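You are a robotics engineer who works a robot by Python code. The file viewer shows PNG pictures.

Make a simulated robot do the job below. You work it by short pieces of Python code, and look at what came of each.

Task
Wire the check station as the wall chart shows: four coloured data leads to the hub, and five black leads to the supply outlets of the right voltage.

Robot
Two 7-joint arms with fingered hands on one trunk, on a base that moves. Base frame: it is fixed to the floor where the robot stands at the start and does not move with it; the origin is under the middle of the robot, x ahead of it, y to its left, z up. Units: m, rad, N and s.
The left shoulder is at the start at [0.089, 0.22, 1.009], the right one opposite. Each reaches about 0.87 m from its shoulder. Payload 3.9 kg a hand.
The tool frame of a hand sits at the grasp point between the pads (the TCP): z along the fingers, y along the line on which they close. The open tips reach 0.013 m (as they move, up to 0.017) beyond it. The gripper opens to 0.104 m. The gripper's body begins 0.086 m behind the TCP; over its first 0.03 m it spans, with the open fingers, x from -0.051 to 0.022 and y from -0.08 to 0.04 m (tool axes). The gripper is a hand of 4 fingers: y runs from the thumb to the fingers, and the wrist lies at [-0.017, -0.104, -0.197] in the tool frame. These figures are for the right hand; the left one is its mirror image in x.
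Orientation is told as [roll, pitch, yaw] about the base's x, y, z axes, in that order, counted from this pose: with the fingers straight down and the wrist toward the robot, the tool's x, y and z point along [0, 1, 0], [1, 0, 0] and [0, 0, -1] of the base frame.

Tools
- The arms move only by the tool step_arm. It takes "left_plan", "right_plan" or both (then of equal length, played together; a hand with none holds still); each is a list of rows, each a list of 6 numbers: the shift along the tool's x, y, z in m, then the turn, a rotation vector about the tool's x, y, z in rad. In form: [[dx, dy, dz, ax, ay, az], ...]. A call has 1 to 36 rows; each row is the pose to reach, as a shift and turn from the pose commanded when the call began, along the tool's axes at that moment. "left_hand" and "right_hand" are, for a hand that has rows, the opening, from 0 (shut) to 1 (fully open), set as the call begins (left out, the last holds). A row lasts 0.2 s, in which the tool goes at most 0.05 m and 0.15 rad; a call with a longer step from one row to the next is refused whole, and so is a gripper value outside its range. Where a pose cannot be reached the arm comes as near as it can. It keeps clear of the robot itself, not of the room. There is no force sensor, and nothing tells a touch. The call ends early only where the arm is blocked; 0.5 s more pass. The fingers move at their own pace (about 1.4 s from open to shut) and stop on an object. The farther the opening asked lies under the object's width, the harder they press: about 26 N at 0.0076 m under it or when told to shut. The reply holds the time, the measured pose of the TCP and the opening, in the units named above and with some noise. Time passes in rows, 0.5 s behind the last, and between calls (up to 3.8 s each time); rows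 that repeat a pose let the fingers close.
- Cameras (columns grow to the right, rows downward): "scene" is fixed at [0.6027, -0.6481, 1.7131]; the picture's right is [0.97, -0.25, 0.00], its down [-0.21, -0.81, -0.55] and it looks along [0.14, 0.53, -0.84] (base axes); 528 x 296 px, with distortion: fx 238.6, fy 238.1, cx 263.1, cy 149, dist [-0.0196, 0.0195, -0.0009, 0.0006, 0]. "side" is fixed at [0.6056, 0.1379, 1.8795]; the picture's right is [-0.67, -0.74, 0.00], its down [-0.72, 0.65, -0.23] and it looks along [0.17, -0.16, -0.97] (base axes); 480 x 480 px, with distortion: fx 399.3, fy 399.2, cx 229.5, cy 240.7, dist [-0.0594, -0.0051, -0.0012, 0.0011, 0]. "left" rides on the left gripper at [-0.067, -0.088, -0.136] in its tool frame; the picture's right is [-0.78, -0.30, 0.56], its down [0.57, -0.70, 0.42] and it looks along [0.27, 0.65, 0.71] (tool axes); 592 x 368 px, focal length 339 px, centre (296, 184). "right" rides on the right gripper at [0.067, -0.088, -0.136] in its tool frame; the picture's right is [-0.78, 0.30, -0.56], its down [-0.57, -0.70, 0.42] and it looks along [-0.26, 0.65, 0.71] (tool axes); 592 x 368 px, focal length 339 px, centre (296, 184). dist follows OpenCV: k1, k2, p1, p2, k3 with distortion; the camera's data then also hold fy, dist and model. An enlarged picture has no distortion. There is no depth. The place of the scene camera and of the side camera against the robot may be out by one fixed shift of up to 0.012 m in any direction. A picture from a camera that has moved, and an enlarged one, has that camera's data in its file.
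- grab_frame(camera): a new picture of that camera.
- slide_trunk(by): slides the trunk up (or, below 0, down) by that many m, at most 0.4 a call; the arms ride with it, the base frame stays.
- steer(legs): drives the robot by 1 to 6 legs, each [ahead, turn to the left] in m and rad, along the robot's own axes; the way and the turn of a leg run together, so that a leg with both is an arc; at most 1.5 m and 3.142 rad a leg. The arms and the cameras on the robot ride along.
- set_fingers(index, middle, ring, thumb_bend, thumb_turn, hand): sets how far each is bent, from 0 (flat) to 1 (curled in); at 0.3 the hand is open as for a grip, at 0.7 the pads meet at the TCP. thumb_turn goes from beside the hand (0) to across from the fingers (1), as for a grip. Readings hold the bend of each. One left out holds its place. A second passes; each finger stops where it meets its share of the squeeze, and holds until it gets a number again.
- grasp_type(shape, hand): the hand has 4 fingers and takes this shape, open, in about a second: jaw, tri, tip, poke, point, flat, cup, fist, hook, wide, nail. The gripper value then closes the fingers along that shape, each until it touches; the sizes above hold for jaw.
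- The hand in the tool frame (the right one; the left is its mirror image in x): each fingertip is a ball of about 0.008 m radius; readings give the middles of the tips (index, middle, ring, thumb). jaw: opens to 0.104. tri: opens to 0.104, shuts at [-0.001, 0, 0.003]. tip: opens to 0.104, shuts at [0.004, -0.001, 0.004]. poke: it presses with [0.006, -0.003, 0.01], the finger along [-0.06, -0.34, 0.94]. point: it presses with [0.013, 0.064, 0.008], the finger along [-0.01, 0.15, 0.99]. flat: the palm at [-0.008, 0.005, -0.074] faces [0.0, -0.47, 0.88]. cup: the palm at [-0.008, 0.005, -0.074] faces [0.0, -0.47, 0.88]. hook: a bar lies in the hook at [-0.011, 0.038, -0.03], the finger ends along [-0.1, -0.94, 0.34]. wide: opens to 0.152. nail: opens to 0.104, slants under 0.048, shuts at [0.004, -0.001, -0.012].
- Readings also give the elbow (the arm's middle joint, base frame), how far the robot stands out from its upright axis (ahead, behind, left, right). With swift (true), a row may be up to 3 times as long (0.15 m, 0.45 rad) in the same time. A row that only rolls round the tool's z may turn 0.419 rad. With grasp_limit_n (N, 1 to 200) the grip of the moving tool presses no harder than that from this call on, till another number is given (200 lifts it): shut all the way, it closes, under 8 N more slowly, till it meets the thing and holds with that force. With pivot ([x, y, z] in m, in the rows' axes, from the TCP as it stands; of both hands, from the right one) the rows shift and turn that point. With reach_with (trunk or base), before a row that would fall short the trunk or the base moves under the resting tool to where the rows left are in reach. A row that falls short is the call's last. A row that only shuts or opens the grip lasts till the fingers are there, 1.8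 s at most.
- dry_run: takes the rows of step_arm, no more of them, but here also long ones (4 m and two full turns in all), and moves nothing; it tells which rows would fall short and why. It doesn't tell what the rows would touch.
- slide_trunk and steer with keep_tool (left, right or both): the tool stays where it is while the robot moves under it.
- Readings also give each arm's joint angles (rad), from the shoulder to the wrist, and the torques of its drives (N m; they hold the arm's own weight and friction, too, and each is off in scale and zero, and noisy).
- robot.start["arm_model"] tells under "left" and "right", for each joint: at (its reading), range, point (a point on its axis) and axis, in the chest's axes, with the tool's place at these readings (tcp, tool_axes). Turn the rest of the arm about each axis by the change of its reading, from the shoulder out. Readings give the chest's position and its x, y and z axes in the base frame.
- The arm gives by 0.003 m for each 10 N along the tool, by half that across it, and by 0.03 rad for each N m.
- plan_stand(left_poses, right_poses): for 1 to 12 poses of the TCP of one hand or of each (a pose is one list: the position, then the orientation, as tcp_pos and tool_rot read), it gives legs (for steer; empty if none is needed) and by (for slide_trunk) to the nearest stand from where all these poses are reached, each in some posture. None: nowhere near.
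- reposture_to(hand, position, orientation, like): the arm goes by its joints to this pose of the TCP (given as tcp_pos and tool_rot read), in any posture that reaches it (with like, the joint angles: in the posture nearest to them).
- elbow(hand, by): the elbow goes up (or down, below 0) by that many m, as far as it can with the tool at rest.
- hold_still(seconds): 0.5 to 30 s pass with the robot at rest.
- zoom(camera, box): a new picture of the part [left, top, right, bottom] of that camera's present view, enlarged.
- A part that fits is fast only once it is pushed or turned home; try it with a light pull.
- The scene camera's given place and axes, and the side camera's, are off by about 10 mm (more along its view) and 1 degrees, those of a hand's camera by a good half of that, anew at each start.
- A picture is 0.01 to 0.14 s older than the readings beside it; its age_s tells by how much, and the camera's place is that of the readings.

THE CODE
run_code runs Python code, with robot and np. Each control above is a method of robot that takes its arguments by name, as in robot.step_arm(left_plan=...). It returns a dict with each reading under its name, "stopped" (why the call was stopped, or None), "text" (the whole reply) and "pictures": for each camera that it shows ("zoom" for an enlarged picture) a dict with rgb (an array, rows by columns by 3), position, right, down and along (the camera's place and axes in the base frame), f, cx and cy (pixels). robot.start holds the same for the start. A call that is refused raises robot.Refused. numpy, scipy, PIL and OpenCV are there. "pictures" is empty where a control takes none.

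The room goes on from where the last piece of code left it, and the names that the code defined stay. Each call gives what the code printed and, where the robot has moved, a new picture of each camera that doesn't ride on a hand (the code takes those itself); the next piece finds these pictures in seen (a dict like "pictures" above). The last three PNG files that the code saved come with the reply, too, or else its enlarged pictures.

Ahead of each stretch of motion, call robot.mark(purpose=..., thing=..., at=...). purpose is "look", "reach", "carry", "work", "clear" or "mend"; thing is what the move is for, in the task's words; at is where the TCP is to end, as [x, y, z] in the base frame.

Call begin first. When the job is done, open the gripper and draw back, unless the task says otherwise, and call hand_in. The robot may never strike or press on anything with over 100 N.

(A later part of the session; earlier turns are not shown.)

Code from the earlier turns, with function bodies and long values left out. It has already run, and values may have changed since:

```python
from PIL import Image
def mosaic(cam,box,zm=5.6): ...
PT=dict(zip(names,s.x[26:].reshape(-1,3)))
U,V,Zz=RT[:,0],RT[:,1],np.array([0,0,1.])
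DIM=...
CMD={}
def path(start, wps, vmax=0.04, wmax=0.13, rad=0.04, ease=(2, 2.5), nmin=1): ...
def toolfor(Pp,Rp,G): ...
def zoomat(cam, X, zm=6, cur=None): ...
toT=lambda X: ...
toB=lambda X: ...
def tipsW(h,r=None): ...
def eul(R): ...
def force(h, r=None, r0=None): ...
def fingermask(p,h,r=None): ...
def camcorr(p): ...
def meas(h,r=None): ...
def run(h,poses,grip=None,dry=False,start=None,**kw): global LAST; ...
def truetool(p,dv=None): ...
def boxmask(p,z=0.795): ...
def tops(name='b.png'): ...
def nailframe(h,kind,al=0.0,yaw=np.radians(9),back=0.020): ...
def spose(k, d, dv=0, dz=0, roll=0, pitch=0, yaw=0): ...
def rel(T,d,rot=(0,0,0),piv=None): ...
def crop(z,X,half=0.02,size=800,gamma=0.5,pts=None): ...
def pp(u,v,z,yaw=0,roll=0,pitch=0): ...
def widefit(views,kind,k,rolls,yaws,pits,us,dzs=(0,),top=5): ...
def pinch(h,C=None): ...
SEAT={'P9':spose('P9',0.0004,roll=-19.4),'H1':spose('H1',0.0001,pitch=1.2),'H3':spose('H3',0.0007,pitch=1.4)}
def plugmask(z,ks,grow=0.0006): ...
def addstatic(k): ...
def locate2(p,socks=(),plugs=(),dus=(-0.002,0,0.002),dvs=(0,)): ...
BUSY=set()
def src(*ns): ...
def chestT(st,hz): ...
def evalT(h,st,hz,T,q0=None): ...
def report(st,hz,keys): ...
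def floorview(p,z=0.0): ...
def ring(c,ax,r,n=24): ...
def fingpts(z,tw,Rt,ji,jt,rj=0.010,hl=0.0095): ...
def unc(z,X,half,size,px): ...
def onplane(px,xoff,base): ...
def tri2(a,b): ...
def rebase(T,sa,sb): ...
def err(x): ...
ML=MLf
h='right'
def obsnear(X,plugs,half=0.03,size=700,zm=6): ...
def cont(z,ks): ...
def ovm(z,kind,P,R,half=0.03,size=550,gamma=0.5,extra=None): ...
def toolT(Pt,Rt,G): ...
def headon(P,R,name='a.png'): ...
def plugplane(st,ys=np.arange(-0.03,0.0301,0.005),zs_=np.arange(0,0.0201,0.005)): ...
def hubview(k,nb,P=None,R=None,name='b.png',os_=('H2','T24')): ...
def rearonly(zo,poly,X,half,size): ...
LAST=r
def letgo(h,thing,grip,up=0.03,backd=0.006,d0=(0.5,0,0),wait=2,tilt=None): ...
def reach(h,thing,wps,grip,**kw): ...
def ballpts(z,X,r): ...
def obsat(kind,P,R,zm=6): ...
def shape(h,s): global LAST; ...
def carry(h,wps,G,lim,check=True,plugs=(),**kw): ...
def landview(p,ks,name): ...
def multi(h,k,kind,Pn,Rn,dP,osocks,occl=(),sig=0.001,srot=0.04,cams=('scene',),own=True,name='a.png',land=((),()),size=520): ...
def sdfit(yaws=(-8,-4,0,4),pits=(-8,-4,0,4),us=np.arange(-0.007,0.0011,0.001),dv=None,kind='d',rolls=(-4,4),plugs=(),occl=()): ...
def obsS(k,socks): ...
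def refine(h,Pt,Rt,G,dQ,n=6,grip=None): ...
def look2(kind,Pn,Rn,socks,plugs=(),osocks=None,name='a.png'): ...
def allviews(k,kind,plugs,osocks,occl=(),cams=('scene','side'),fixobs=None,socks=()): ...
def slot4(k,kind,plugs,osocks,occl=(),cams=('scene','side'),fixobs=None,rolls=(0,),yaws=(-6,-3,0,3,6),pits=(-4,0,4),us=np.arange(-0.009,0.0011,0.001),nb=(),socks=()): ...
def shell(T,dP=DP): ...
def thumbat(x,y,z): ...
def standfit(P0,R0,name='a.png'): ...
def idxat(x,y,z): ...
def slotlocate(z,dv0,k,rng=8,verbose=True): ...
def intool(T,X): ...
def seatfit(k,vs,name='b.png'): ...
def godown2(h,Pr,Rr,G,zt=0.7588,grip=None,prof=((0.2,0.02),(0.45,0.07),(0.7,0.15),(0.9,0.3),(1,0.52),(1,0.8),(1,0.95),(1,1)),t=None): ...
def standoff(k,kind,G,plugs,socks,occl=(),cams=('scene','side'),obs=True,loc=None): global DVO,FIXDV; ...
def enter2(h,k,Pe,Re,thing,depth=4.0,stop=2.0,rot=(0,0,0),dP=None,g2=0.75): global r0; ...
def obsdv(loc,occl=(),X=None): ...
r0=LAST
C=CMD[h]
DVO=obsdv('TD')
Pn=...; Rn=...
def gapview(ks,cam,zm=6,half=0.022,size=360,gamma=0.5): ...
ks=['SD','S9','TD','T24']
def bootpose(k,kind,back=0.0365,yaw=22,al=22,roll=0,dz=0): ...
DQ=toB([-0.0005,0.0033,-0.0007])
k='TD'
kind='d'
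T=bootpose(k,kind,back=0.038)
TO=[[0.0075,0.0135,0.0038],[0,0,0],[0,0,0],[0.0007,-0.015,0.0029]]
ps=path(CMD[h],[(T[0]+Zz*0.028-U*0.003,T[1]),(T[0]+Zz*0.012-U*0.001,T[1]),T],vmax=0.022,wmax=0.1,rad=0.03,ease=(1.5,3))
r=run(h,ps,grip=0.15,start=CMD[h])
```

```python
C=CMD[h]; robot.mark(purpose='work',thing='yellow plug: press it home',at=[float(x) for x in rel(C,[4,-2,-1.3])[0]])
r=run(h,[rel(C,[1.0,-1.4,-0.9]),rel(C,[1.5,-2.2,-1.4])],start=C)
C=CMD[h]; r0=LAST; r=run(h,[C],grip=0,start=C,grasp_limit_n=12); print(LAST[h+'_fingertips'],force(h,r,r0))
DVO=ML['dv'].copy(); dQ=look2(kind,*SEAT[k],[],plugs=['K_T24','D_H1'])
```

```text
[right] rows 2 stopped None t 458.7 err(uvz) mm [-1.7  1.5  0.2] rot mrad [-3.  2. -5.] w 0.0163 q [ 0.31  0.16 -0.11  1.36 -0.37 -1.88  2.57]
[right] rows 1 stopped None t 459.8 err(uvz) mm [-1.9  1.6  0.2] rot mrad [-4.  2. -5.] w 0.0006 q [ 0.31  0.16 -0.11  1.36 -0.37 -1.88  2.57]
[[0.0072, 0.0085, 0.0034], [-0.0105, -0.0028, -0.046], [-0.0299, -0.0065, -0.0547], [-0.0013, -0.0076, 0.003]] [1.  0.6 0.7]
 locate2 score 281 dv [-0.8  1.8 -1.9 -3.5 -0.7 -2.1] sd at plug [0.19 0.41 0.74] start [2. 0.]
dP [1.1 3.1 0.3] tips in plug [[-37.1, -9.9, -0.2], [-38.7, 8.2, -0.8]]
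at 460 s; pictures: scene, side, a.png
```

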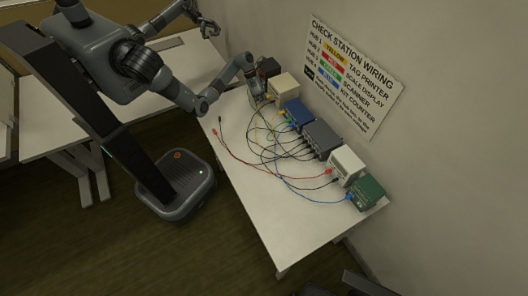

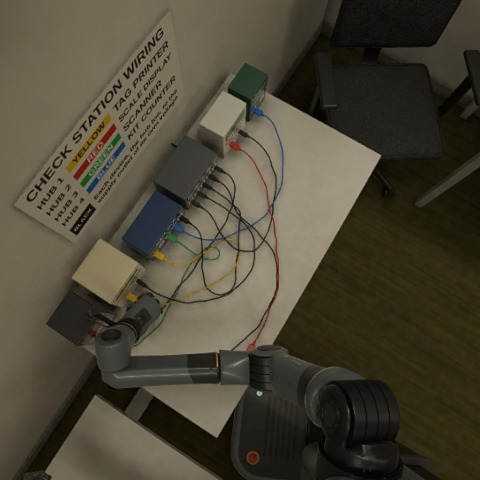

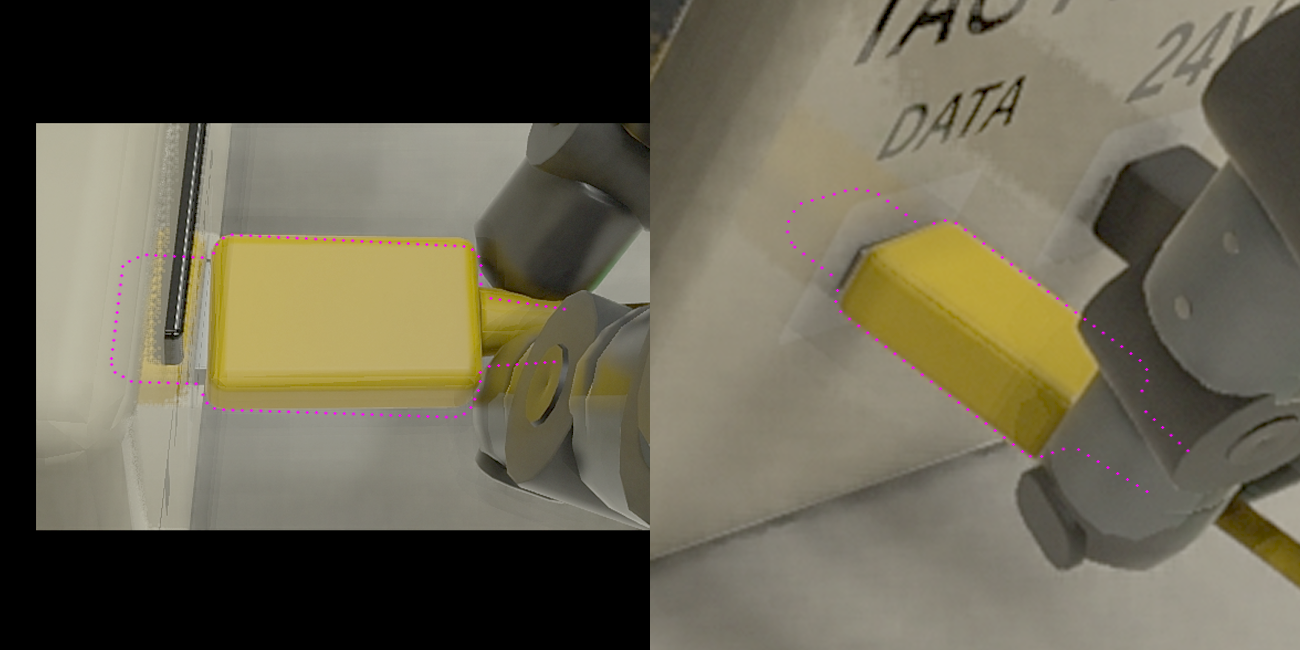

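```python
r=press2(h,du=10,dv0=1.0,dv=1.0,dz0=0,dz=0,yaw=-2,lim=12,fs=(0.15,0.55,1))
def ownfit(k,kind,plugs,socks=(),name='a.png',yaws=(-4,0,4),pits=(-3,0,3),us=np.arange(-0.003,0.0011,0.001),cams=('side','scene'),occl=(),obs=True):
    p=mosaic(h,[0,0,592,368],zm=2); fingermask(p,h); locate2(p,list(socks),list(plugs),dus=np.arange(-0.003,0.0031,0.001),dvs=np.arange(-0.002,0.0021,0.001)); dQ=truetool(p)[0]-meas(h)[0]
    t,Rk=camcorr(p); zp=zoomat(h,Rk.T@(PT[k]-0.016*U-t),zm=5.5); zp['dv']=p['dv']; fingermask(zp,h); boxmask(zp); plugmask(zp,occl); vs=[zp]; X=PT[k]-0.012*U
    if obs: z=zoomat('left',X); z['dv']=DVO.copy(); handmask(z,h,dQ,0); plugmask(z,occl); vs.append(z)
    for c in cams: z=zoomat(c,X); handmask(z,h,dQ,0.001); plugmask(z,occl); vs.append(z)
    ro=eul(SEAT[k][1])[0] if k in SEAT else 0
    Pn,Rn=widefit(vs,kind,k,(ro,),yaws,pits,us,top=2)
    ims=[crop(z,PT[k]-0.012*U,0.025,520,gamma=0.5) for z in vs]
    while len(ims) not in (2,4): ims.append(np.zeros_like(ims[0]))
    Image.fromarray(np.vstack([np.hstack(ims[i:i+2]) for i in range(0,len(ims),2)])).save(name)
    print(' dP',np.round(toT(dQ)*1e3,1),'tips in plug',np.round((tipsW(h)[[0,3]]+dQ-Pn)@Rn*1e3,1).tolist()); return Pn,Rn
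Pn,Rn=ownfit(k,kind,['K_T24','D_H1'],occl=['S9','SD','T24'])
```

```text
[right] rows 3 stopped None t 460.9 err(uvz) mm [-7.7 -0.3  0.2] rot mrad [-2.  3. -4.] w 0.0002 q [ 0.34  0.15 -0.09  1.32 -0.37 -1.88  2.6 ]
 F [12.5  3.1  1.4] tips [[0.8715 0.0048 0.7886]
 [0.8664 0.0225 0.7895]] [0.0074, 0.008, 0.005] [-0.0038, -0.0063, 0.002]
 locate2 score 247 dv [-0.2  2.2 -0.7 -4.3  3.2 -2. ] sd at plug [0.08 0.41 0.75] start [0. 1.]
  cand [-0.6 -0.7 -0.6] [ 0.9 -2.9  3.3] 245 0.96 score 8.67
  cand [ 0.8 -0.7 -0.6] [ 0.8 -2.8  3.2] 238 0.96 score 8.35
 dP [-0.4  3.  -0.7] tips in plug [[-34.1, -7.7, 0.5], [-38.2, 10.2, 1.3]]
at 461 s; pictures: scene, side, a.png
```

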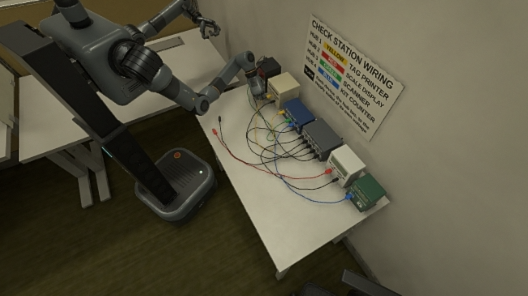

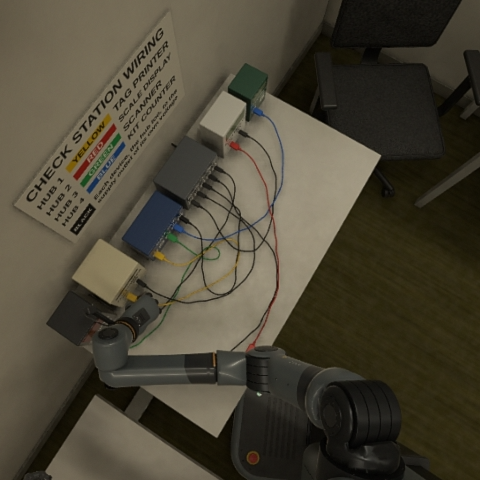

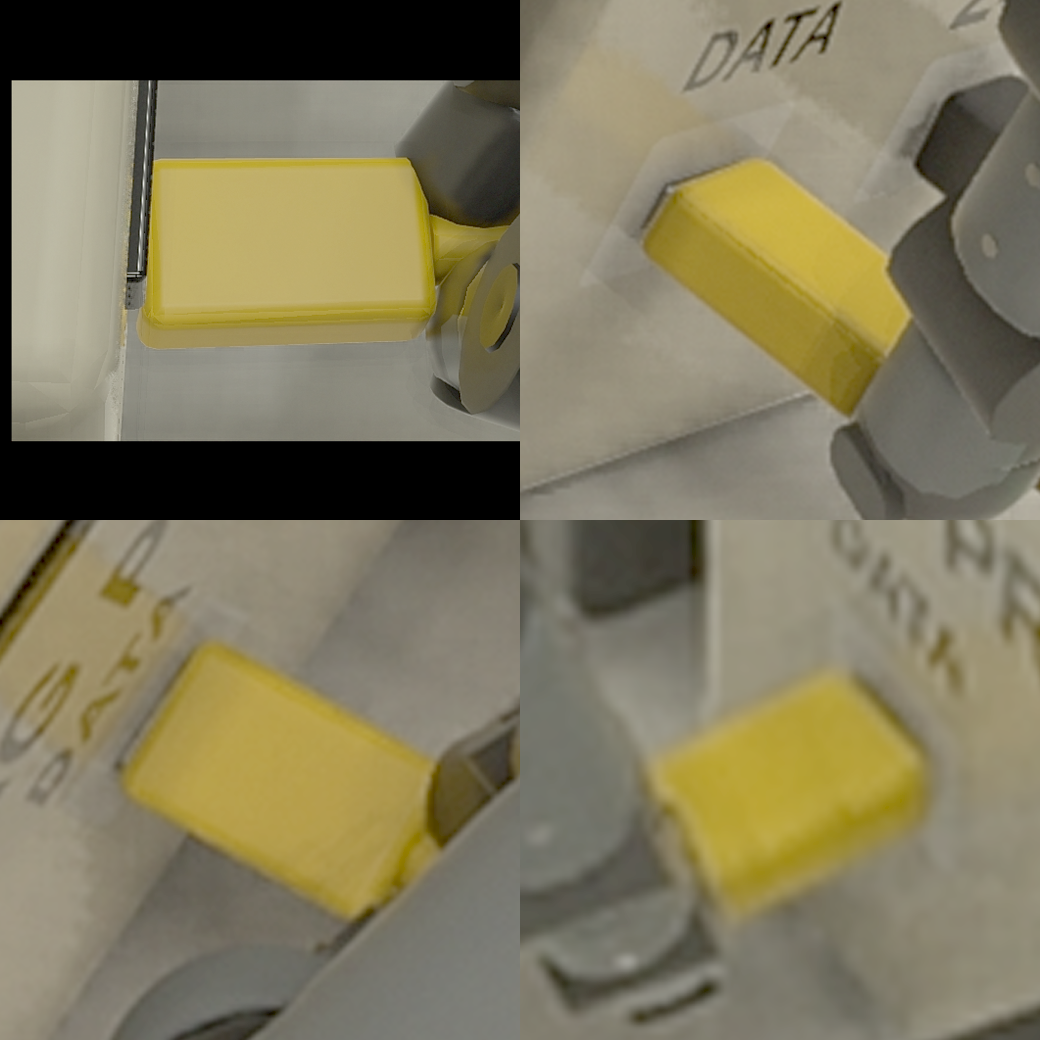

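```python
C=CMD[h]; r=run(h,[rel(C,[0.5,1.3,1.1]),rel(C,[1.5,2.3,1.9])],start=C); print(force(h,r,r0))
Pn,Rn=ownfit(k,kind,['K_T24','D_H1'],occl=['S9','SD','T24'])
```

```text
[right] rows 2 stopped None t 461.7 err(uvz) mm [-7.7 -0.  -0.3] rot mrad [ -6.   5. -11.] w 0.0002 q [ 0.35  0.15 -0.09  1.31 -0.37 -1.89  2.6 ]
[16.2  6.2  1.6]
code42:19: RuntimeWarning: invalid value encountered in arccos
  a=np.arctan2(d[1],d[0])+s*np.arccos(r/D); n=np.array([np.cos(a),np.sin(a)])
 locate2 score 308 dv [ 1.1  1.2  0.  -3.5  0.7 -2.7] sd at plug [0.08 0.42 0.76] start [-1. -1.]
  cand [-0.6 -0.6 -0.5] [ 1.1 -1.2  3. ] 265 0.97 score 8.61
  cand [ 0.7 -0.6 -0.4] [ 1.1 -1.2  2.9] 238 0.99 score 8.17
 dP [-1.4  1.7 -0.5] tips in plug [[-33.8, -7.1, 0.9], [-37.5, 9.8, 0.9]]
at 462 s; pictures: scene, side, a.png
```

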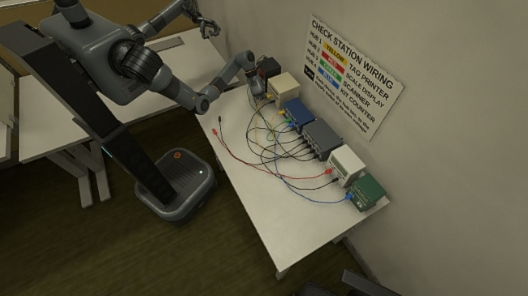

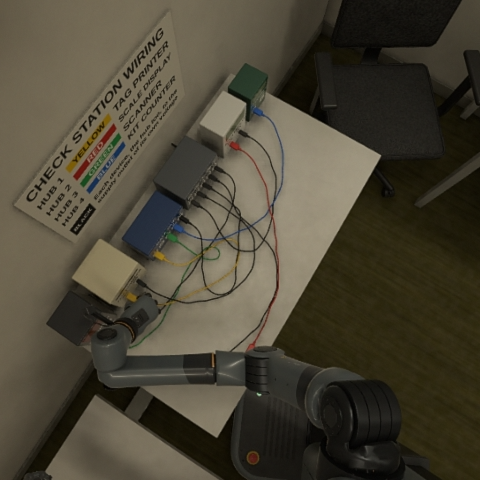

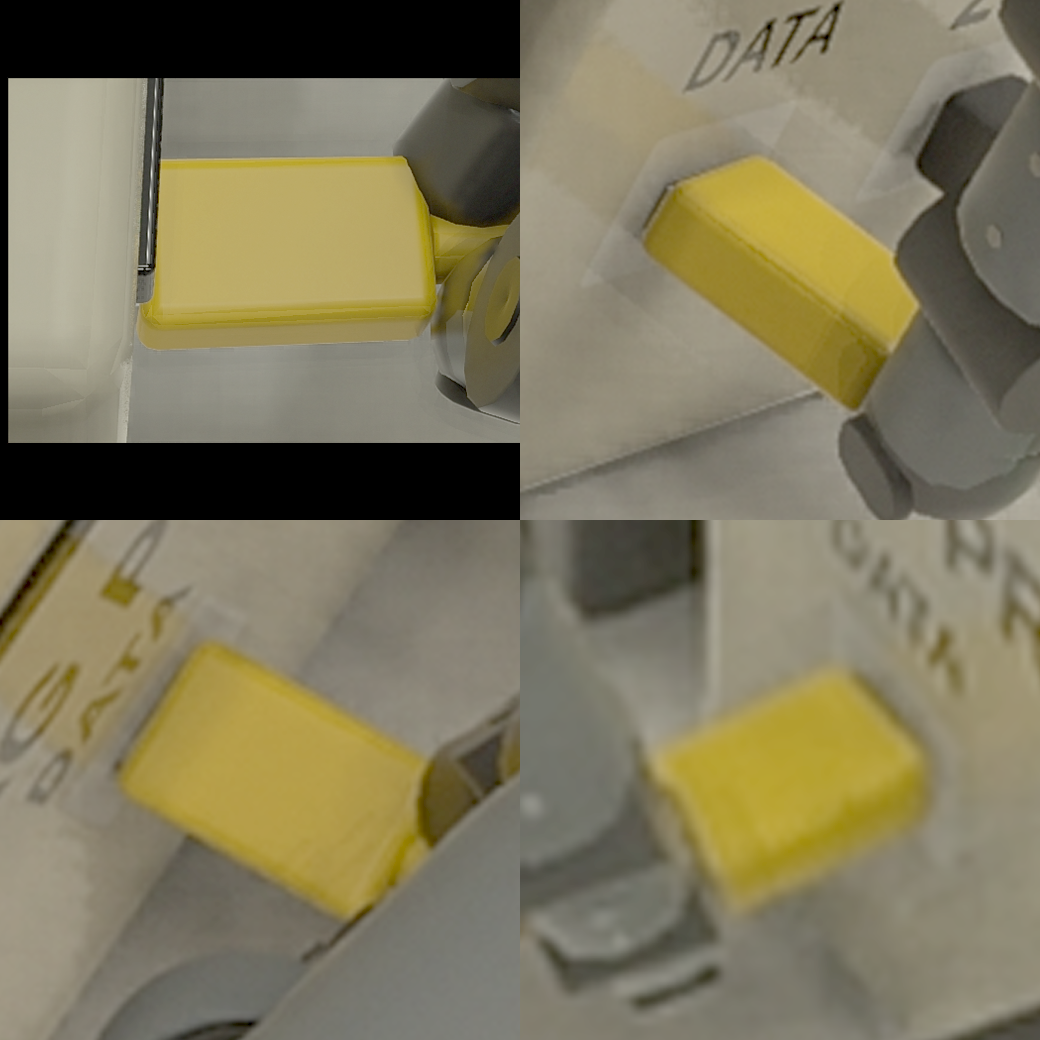

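```python
C=CMD[h]; piv=pinch(h); r=run(h,[rel(C,[-0.5*f,1.6*f,0.3*f],(0,0,-9*f),piv) for f in (0.45,0.85,1)],start=C); print(force(h,r,r0),LAST[h+'_fingertips'])
Pn,Rn=ownfit(k,kind,['K_T24','D_H1'],occl=['S9','SD','T24'])
```

```text
[right] rows 3 stopped None t 462.5 err(uvz) mm [-7.2 -0.4  0.5] rot mrad [-4.  2. -4.] w 0.0002 q [ 0.42  0.12 -0.04  1.22 -0.38 -1.93  2.72]
[12.2  6.2  3.4] [[0.0073, 0.0084, 0.0048], [-0.0111, -0.0023, -0.0576], [-0.0294, -0.0036, -0.0647], [-0.0036, -0.0044, 0.0019]]
 locate2 score 226 dv [ 0.6  3.1 -0.8 -2.1  3.6 -7.4] sd at plug [0.18 0.42 0.78] start [0. 1.]
  cand [ 0.6 -0.  -0.2] [ 0.4 -0.4 -0.5] 188 0.98 score 7.78
  cand [-0.7  0.  -0.2] [ 0.4 -0.6 -0.3] 193 0.98 score 7.69
 dP [-0.9  3.7 -0.7] tips in plug [[-35.4, -6.7, 1.1], [-38.3, 10.1, 1.6]]
at 462 s; pictures: scene, side, a.png
```

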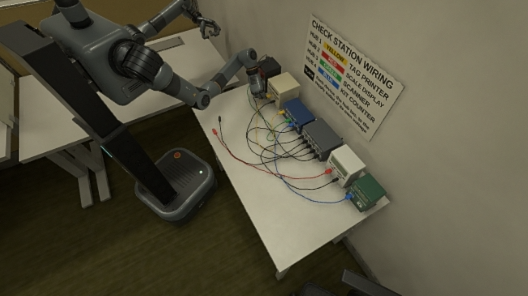

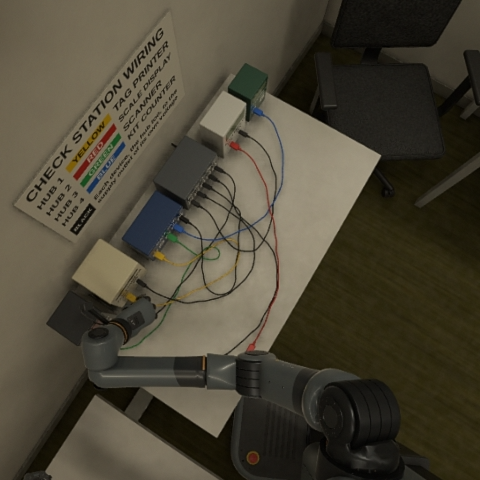

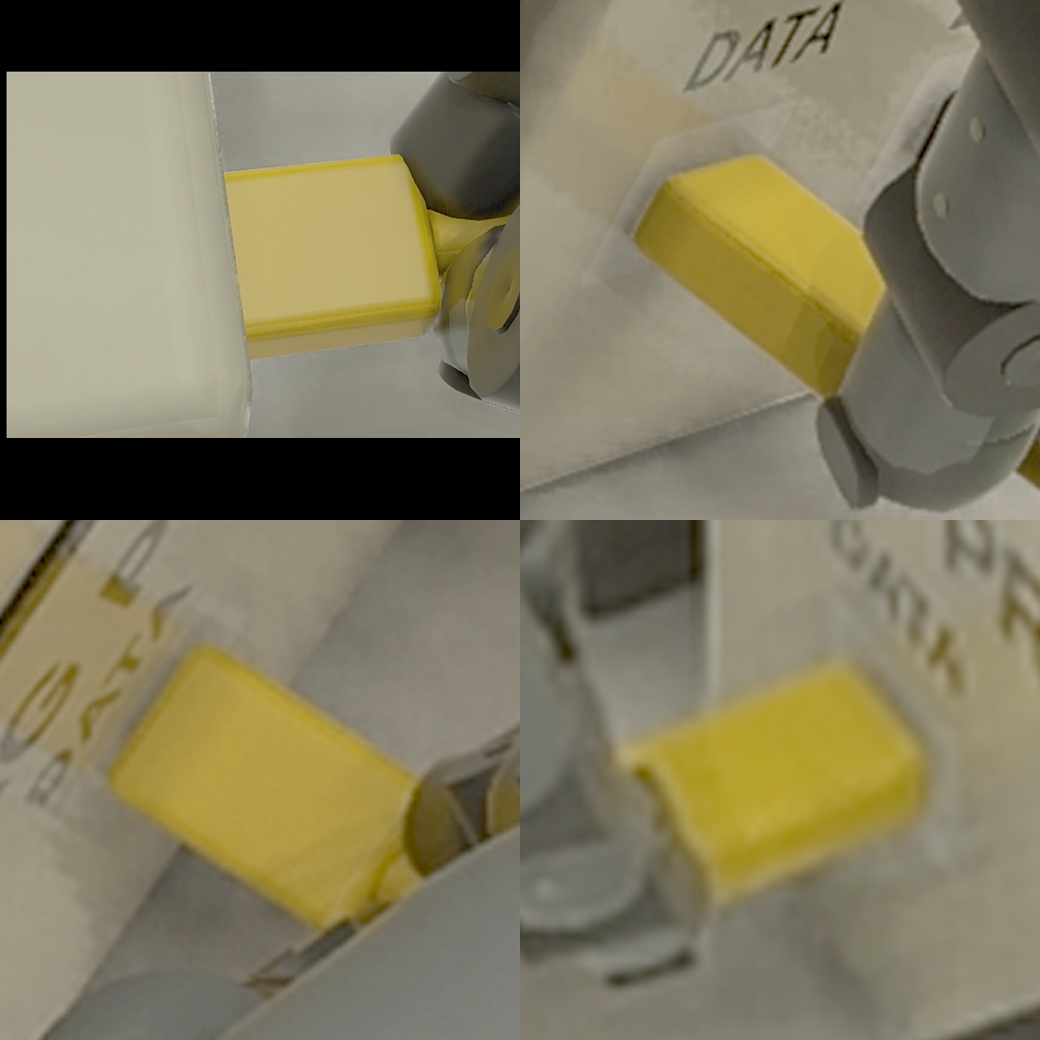

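```python
SEAT[k]=spose(k,0); addstatic(k)
C=CMD[h]; ps=[rel(C,[-5,-1.5,0]),rel(C,[-10,-2.5,1]),rel(C,[-12,-2.5,10]),rel(C,[-13,0,26])]
robot.mark(purpose='clear',thing='yellow plug',at=[float(x) for x in ps[-1][0]])
r=run(h,ps,grip=0.14,start=C)
k='S9'; kind='k'; SEAT[k]=(PT[k]+toB([-0.0007,0.0001,-0.0002]),pp(0,0,0,0,6.5,-3.8)[1])
DQ=toB([-0.0003,0.0042,-0.0003])
T=bootpose(k,kind,back=0.0385,yaw=28,roll=4); T=rel(T,[0,-1.0,-0.5])
print(room(h,T,DQ,tips=TO,plugs=['S9','SD']),np.round((T[0]+DQ+np.array(TO)[[0,3]]@T[1].T-SEAT[k][0])@SEAT[k][1]*1e3,1))
robot.mark(purpose='reach',thing='black plug in the scanner',at=[float(x) for x in T[0]])
ps=path(CMD[h],[(T[0]+Zz*0.028-U*0.003,T[1]),(T[0]+Zz*0.012-U*0.001,T[1]),T],vmax=0.025,wmax=0.1,rad=0.03,ease=(1.5,3))
r=run(h,ps,start=CMD[h])
dQ=look2(kind,*SEAT[k],[],plugs=['D_SD','D_TD']); print(LAST[h+'_fingertips'])
```

```text
[right] rows 4 stopped None t 463.7 err(uvz) mm [-2.9  3.3  0.2] rot mrad [ 0. -2.  1.] w 0.0149 q [ 0.39  0.11 -0.04  1.33 -0.4  -2.    2.68]
['S t0.0 24.9', 'S9 i0.0 body 10.2 boot 5.9 cord 6.1', 'S9 t0.0 body 1.6 boot 2.3 cord 4.5'] [[-41.5 -14.7  -1.3]
 [-34.7  13.8   0.6]]
[right] rows 7 stopped None t 465.5 err(uvz) mm [-2.8  3.9  0.5] rot mrad [-6. -3. -2.] w 0.0139 q [ 0.46  0.02 -0.1   1.21 -0.35 -1.89  2.75]
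 locate2 score 214 dv [-0.9  2.9 -0.6 -2.1  3.   3.1] sd at plug [0.08 0.13 0.2 ] start [1. 1.]
dP [ 0.6  3.3 -0.8] tips in plug [[-43.4, -12.6, -0.7], [-35.4, 17.7, 1.2]]
[[0.0081, 0.0142, 0.0033], [-0.0115, -0.0034, -0.0466], [-0.03, -0.0066, -0.0541], [0.0014, -0.0165, 0.0025]]
at 466 s; pictures: scene, side, a.png
```

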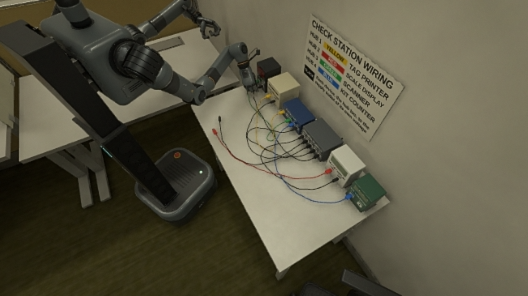

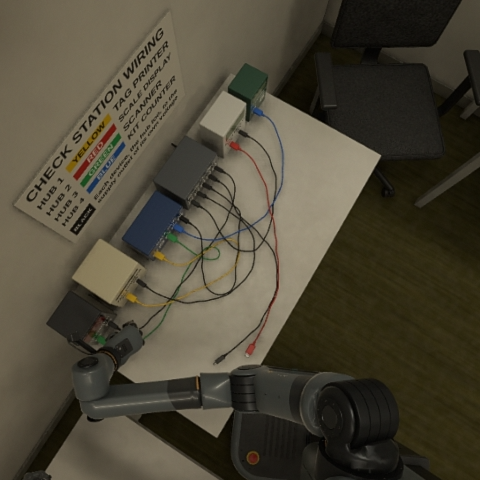

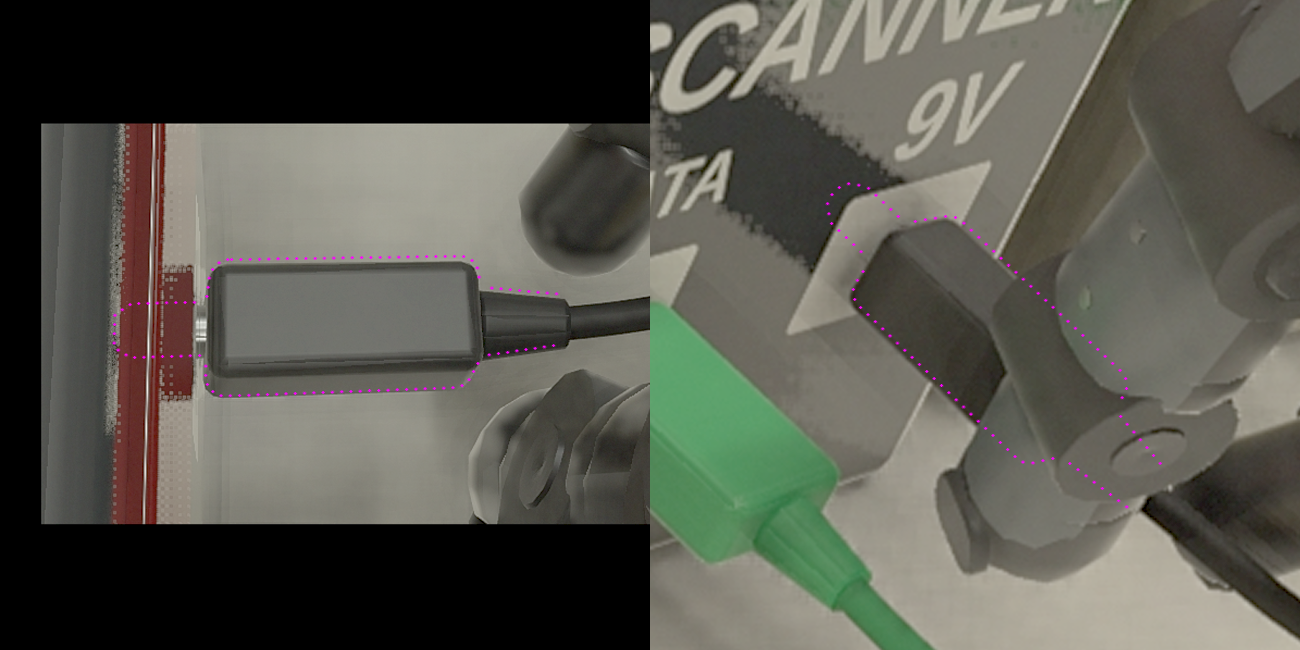

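```python
C=CMD[h]; robot.mark(purpose='work',thing='black plug in the scanner: press it home',at=[float(x) for x in rel(C,[6,0,2])[0]])
r=run(h,[rel(C,[2,-0.3,0]),rel(C,[3.6,-0.5,0])],start=C); print(np.round((tipsW(h)[[0,3]]+dQ-SEAT[k][0])@SEAT[k][1]*1e3,1).tolist())
C=CMD[h]; r0=LAST; r=run(h,[C],grip=0,start=C,grasp_limit_n=12); print(np.round((tipsW(h)[[0,3]]+dQ-SEAT[k][0])@SEAT[k][1]*1e3,1).tolist())
r=press2(h,du=11,dv0=1.0,dv=2.5,dz0=2.0,dz=0.5,yaw=-4,lim=12,fs=(0.12,0.42,0.75,1))
Pn,Rn=ownfit(k,kind,['D_SD','D_TD'],occl=['SD'])
```

```text
[right] rows 2 stopped None t 466.2 err(uvz) mm [-1.6  2.1 -1.4] rot mrad [-8. -3. -2.] w 0.0139 q [ 0.47  0.02 -0.1   1.19 -0.34 -1.88  2.75]
[[-38.7, -15.1, -2.7], [-30.7, 15.2, -0.8]]
[right] rows 1 stopped None t 467.3 err(uvz) mm [-2.   1.7 -1.8] rot mrad [-8. -2. -3.] w 0.0000 q [ 0.46  0.02 -0.1   1.19 -0.34 -1.88  2.75]
[[-36.0, -8.3, -3.3], [-36.0, 8.1, -3.3]]
[right] rows 4 stopped None t 468.5 err(uvz) mm [-9.2  0.3 -0.8] rot mrad [-5.  4. -5.] w 0.0000 q [ 0.52  0.02 -0.06  1.12 -0.33 -1.9   2.81]
 F [15.   3.5  4.4] tips [[0.8711 0.0964 0.7867]
 [0.8667 0.1116 0.7898]] [0.0067, 0.0067, 0.0047] [-0.0041, -0.0045, 0.0007]
 locate2 score 174 dv [ 0.5  3.2 -1.4 -1.8  1.2 -3.5] sd at plug [0.15 0.12 0.18] start [0. 1.]
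  cand [0.6 0.3 0.2] [ 3.3  4.4 -0.1] 181 0.94 score 7.84
  cand [-0.5  0.5  0.4] [3.2 4.2 0.3] 168 0.94 score 7.40
 dP [-0.2  4.   0.1] tips in plug [[-34.6, -5.6, -5.8], [-39.2, 9.7, -3.9]]
at 469 s; pictures: scene, side, a.png
```

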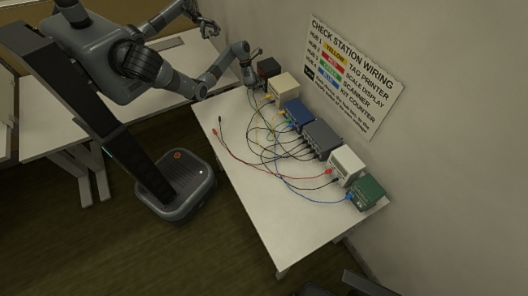

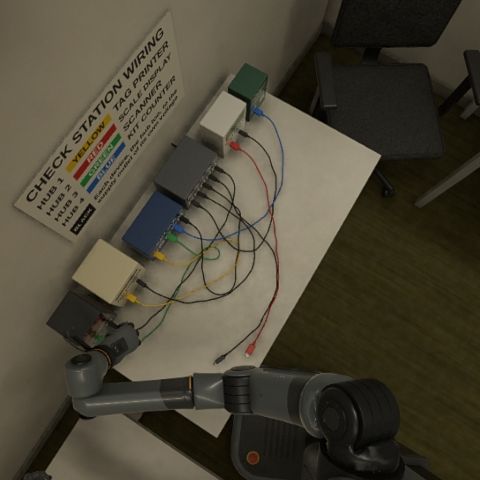

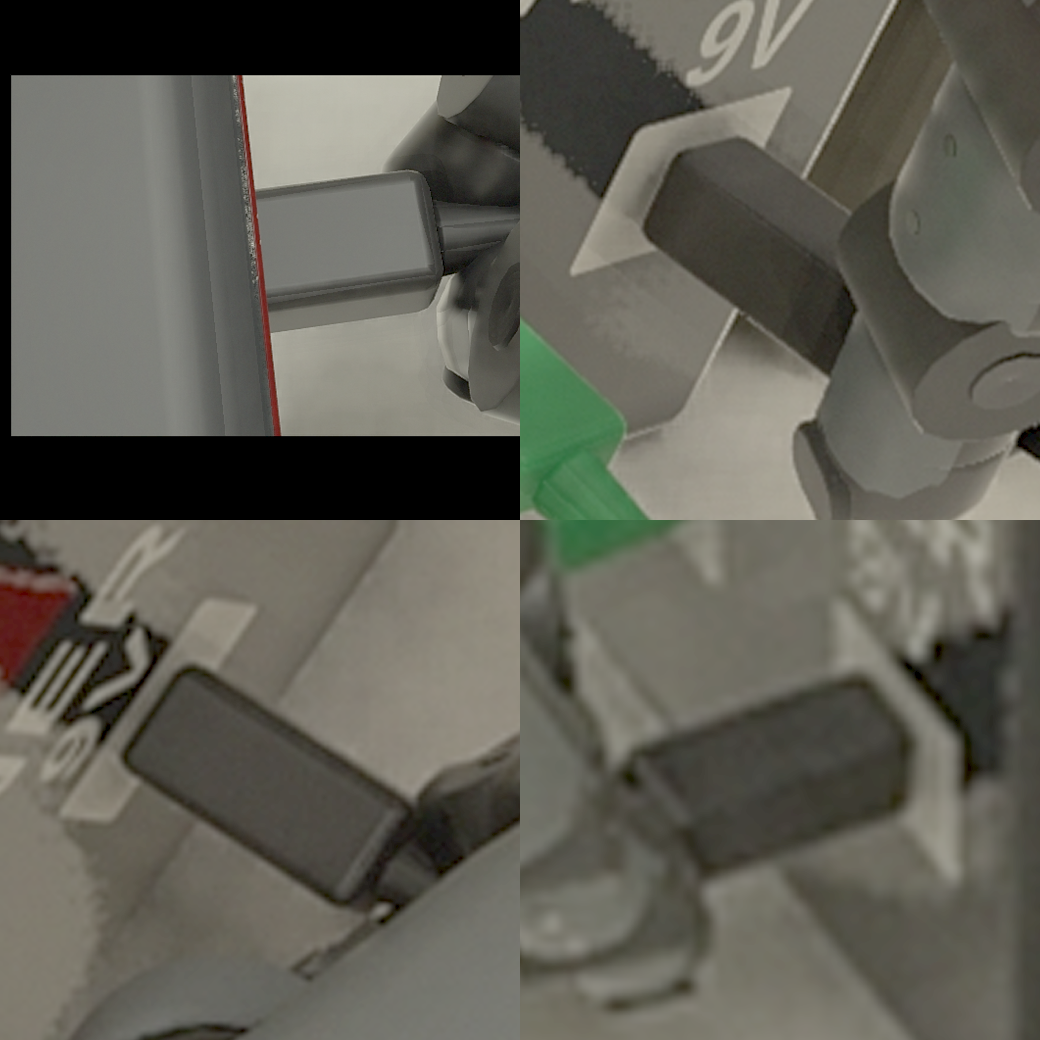

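```python
C=CMD[h]; r=run(h,[rel(C,[0,0,-1.4]),rel(C,[0.5,0,-2.6])],start=C); print(force(h,r,r0))
C=CMD[h]; ps=[rel(C,[-6,-1.0,0]),rel(C,[-12,-2.0,1]),rel(C,[-14,-2.5,10]),rel(C,[-17,-3,28])]
robot.mark(purpose='clear',thing='black plug in the scanner',at=[float(x) for x in ps[-1][0]])
r=run(h,ps,grip=0.17,start=C)
Pn,Rn=ownfit(k,kind,['D_SD','D_TD'],occl=['SD']); SEAT[k]=(Pn,Rn); addstatic(k)
tops('b.png')
```

```text
[right] rows 2 stopped None t 469.1 err(uvz) mm [-8.9  0.2 -1.6] rot mrad [-5.  7. -4.] w 0.0000 q [ 0.52  0.02 -0.06  1.11 -0.33 -1.89  2.81]
[19.8  2.6  1.9]
[right] rows 4 stopped None t 470.3 err(uvz) mm [-4.  1.  0.] rot mrad [-4. -6.  1.] w 0.0168 q [ 0.48  0.   -0.07  1.26 -0.38 -1.98  2.76]
 locate2 score 230 dv [ 0.2  3.5 -2.1 -3.5  3.2  2.9] sd at plug [0.08 0.15 0.25] start [0. 1.]
  cand [ 0.   0.1 -0.2] [4.6 1.1 0.1] 309 0.97 score 11.04
  cand [ 0.1  0.2 -0. ] [4.5 0.8 0.1] 309 0.98 score 10.96
 dP [0.2 4.8 0.5] tips in plug [[-50.0, -13.0, 22.9], [-39.4, 20.1, 26.9]]
at 470 s; pictures: scene, side, a.png, b.png
```

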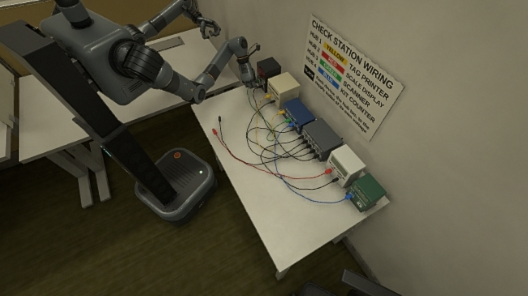

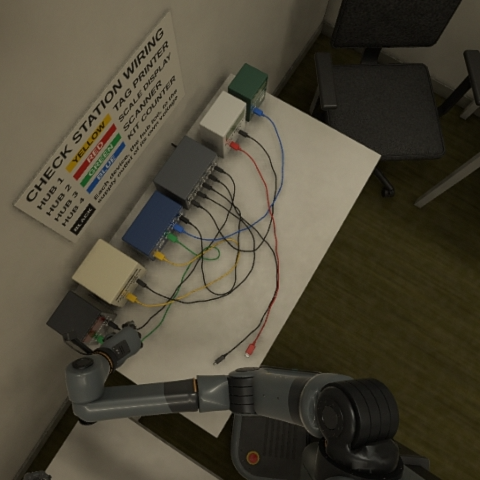

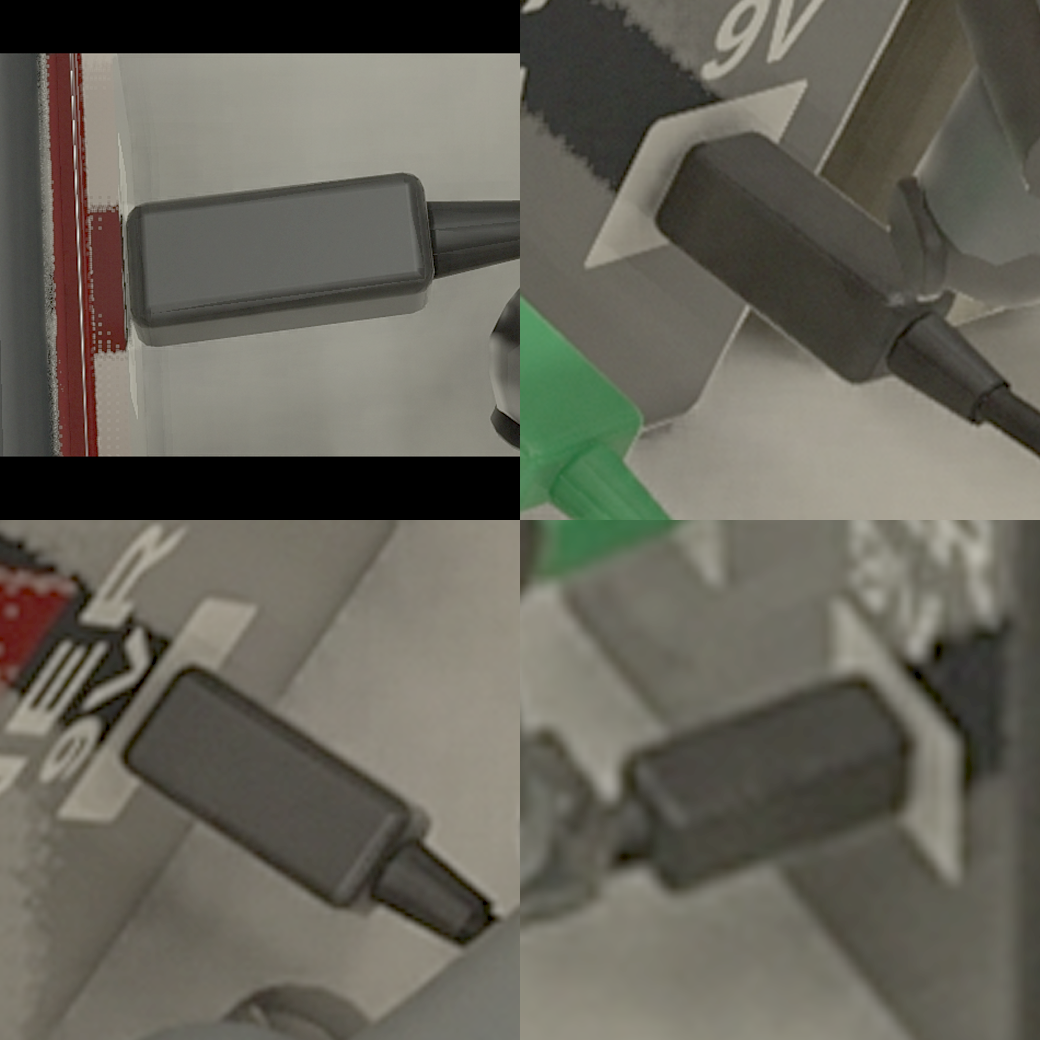

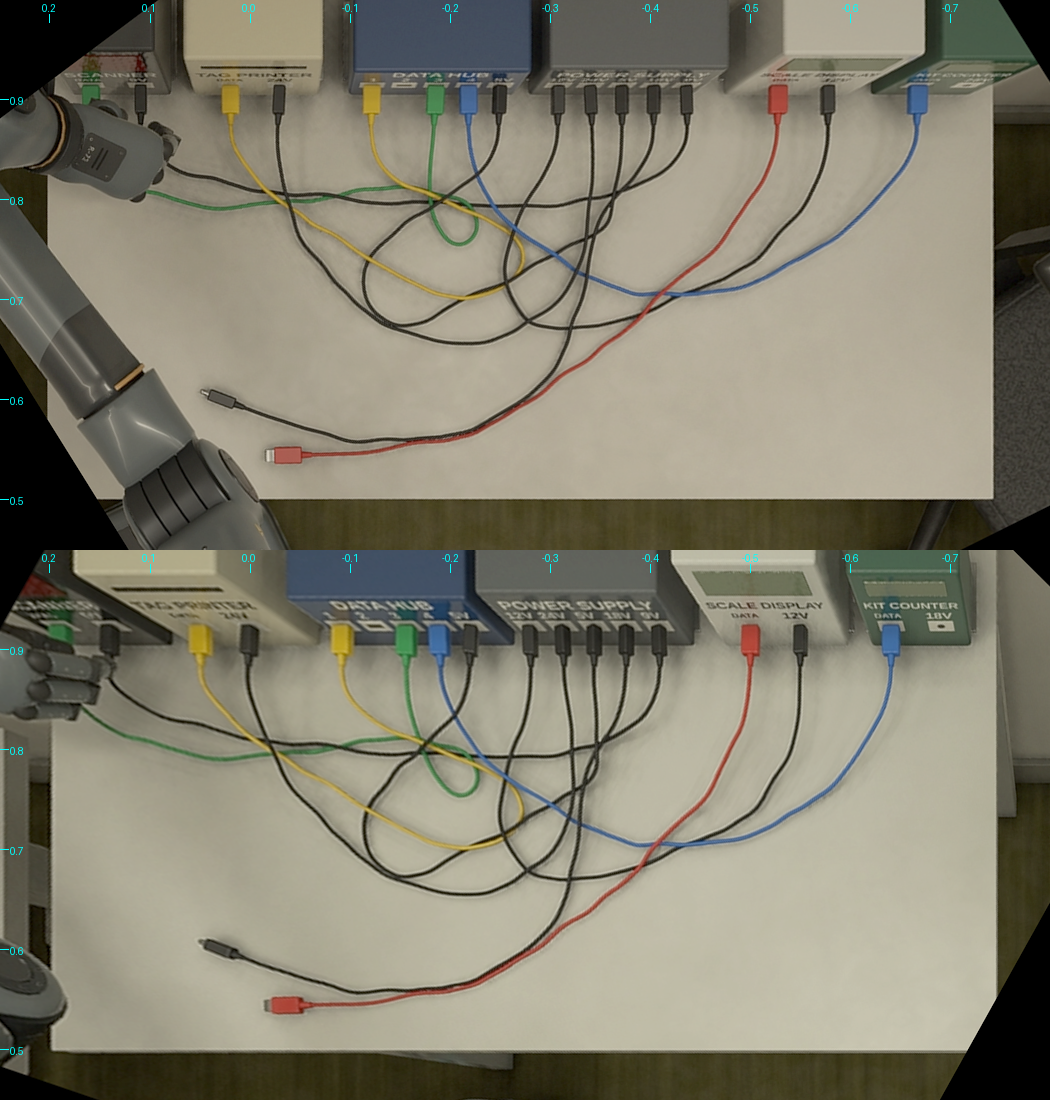

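```python
seatcheck(['H1','H3'],['H2'],name='b.png')
TN=[[0.0083,0.0109,-0.012],[0,0,0],[0,0,0],[-0.0002,-0.0174,-0.0131]]
GY=None
Gn0=nailframe(h,'d',np.radians(10.5),np.radians(16),0.025)
Gn0=(Gn0[0]+Gn0[1]@np.array([0,0.0007,0.0008]),Gn0[1])
T=toolfor(*spose('H2',0.005),Gn0); print(np.round((T[0]+np.array(TN)[[0,3]]@T[1].T-spose('H2',0.005)[0])@spose('H2',0.005)[1]*1e3,1))
for d in (2.5,3.5,4.5):
  for pit in (4,7,10):
    for ro,ya in ((0,0),(3,0),(3,2)):
        T=toolfor(*spose('H2',0.009-d*1e-3,pitch=pit,roll=ro,yaw=ya),Gn0)
        print(d,pit,ro,ya,[s for s in room(h,T,0,tips=TN,shape='nail',plugs=['H1','H3']) if s[:2] in('H1','H3')])
```

```text
H1:  cand [ 0.3  0.2 -0.2] [-4.3  0.7 -0.7] 87 0.97 score 7.79
H3:  cand [-0.2  0.2  0.1] [-6.3 -1.2 -2.6] 147 0.98 score 7.56
[[-23.9 -13.9   4.3]
 [-24.5  15.6   5.3]]
2.5 4 0 0 ['H1 t0.4 body -4.0 boot -0.9 cord 4.6', 'H3 i0.3 body -0.2 boot -0.3 cord 1.7']
2.5 4 3 0 ['H1 t0.4 body -2.7 boot 0.6 cord 5.7', 'H3 i0.3 body -1.0 boot -1.8 cord 0.2']
2.5 4 3 2 ['H1 t0.4 body -2.3 boot 0.9 cord 5.6', 'H3 i0.3 body -1.8 boot -2.0 cord 0.5']
2.5 7 0 0 ['H1 t0.4 body -2.6 boot 0.6 cord 6.0', 'H3 i0.3 body 0.8 boot 1.5 cord 3.6']
2.5 7 3 0 ['H1 t0.4 body -1.3 boot 2.1 cord 7.2', 'H3 i0.3 body 0.0 boot 0.1 cord 2.2']
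2.5 7 3 2 ['H1 t0.4 body -1.0 boot 2.3 cord 7.1', 'H3 i0.3 body -0.7 boot -0.2 cord 2.5']
2.5 10 0 0 ['H1 t0.4 body -1.1 boot 2.1 cord 7.5', 'H3 i0.3 body 2.1 boot 3.3 cord 5.6']
2.5 10 3 0 ['H1 t0.3 body 0.1 boot 3.6 cord 8.7', 'H3 i0.3 body 1.2 boot 1.9 cord 4.2']
2.5 10 3 2 ['H1 t0.4 body 0.4 boot 3.8 cord 8.6', 'H3 i0.2 body 0.6 boot 1.7 cord 4.4']
3.5 4 0 0 ['H1 t0.4 body -4.1 boot -0.8 cord 5.2', 'H3 i0.3 body -0.8 boot -0.3 cord 2.0']
3.5 4 3 0 ['H1 t0.4 body -2.8 boot 0.7 cord 6.4', 'H3 i0.3 body -1.6 boot -1.8 cord 0.6']
3.5 4 3 2 ['H1 t0.4 body -2.5 boot 1.0 cord 6.2', 'H3 i0.3 body -2.4 boot -2.0 cord 0.9']
3.5 7 0 0 ['H1 t0.4 body -2.6 boot 0.8 cord 6.7', 'H3 i0.3 body 0.4 boot 1.5 cord 4.0']
3.5 7 3 0 ['H1 t0.3 body -1.4 boot 2.3 cord 7.8', 'H3 i0.3 body -0.5 boot 0.1 cord 2.6']
3.5 7 3 2 ['H1 t0.4 body -1.1 boot 2.4 cord 7.7', 'H3 i0.3 body -1.2 boot -0.2 cord 2.9']
3.5 10 0 0 ['H1 t0.3 body -1.1 boot 2.3 cord 8.1', 'H3 i0.3 body 1.7 boot 3.3 cord 6.0']
3.5 10 3 0 ['H1 t0.3 body 0.1 boot 3.8 cord 9.3', 'H3 i0.3 body 0.8 boot 1.9 cord 4.5']
3.5 10 3 2 ['H1 t0.4 body 0.3 boot 3.9 cord 9.2', 'H3 i0.2 body 0.2 boot 1.7 cord 4.9']
4.5 4 0 0 ['H1 t0.4 body -4.2 boot -0.6 cord 5.9', 'H3 i0.3 body -1.3 boot -0.3 cord 2.4']
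4.5 4 3 0 ['H1 t0.4 body -2.9 boot 0.9 cord 7.0', 'H3 i0.3 body -2.2 boot -1.8 cord 1.0']
4.5 4 3 2 ['H1 t0.4 body -2.6 boot 1.1 cord 6.8', 'H3 i0.3 body -3.0 boot -2.0 cord 1.5']
4.5 7 0 0 ['H1 t0.4 body -2.6 boot 1.0 cord 7.3', 'H3 i0.3 body -0.0 boot 1.5 cord 4.4']
4.5 7 3 0 ['H1 t0.3 body -1.4 boot 2.5 cord 8.5', 'H3 i0.3 body -0.9 boot 0.1 cord 3.0']
4.5 7 3 2 ['H1 t0.4 body -1.1 boot 2.6 cord 8.3', 'H3 i0.3 body -1.6 boot -0.2 cord 3.4']
4.5 10 0 0 ['H1 t0.3 body -1.1 boot 2.5 cord 8.8', 'H3 i0.3 body 1.4 boot 3.3 cord 6.4']
4.5 10 3 0 ['H1 t0.3 body 0.1 boot 4.0 cord 10.0', 'H3 i0.3 body 0.4 boot 1.9 cord 5.0']
4.5 10 3 2 ['H1 t0.4 body 0.3 boot 4.1 cord 9.8', 'H3 i0.3 body -0.1 boot 1.6 cord 5.3']
at 470 s; pictures: b.png
```

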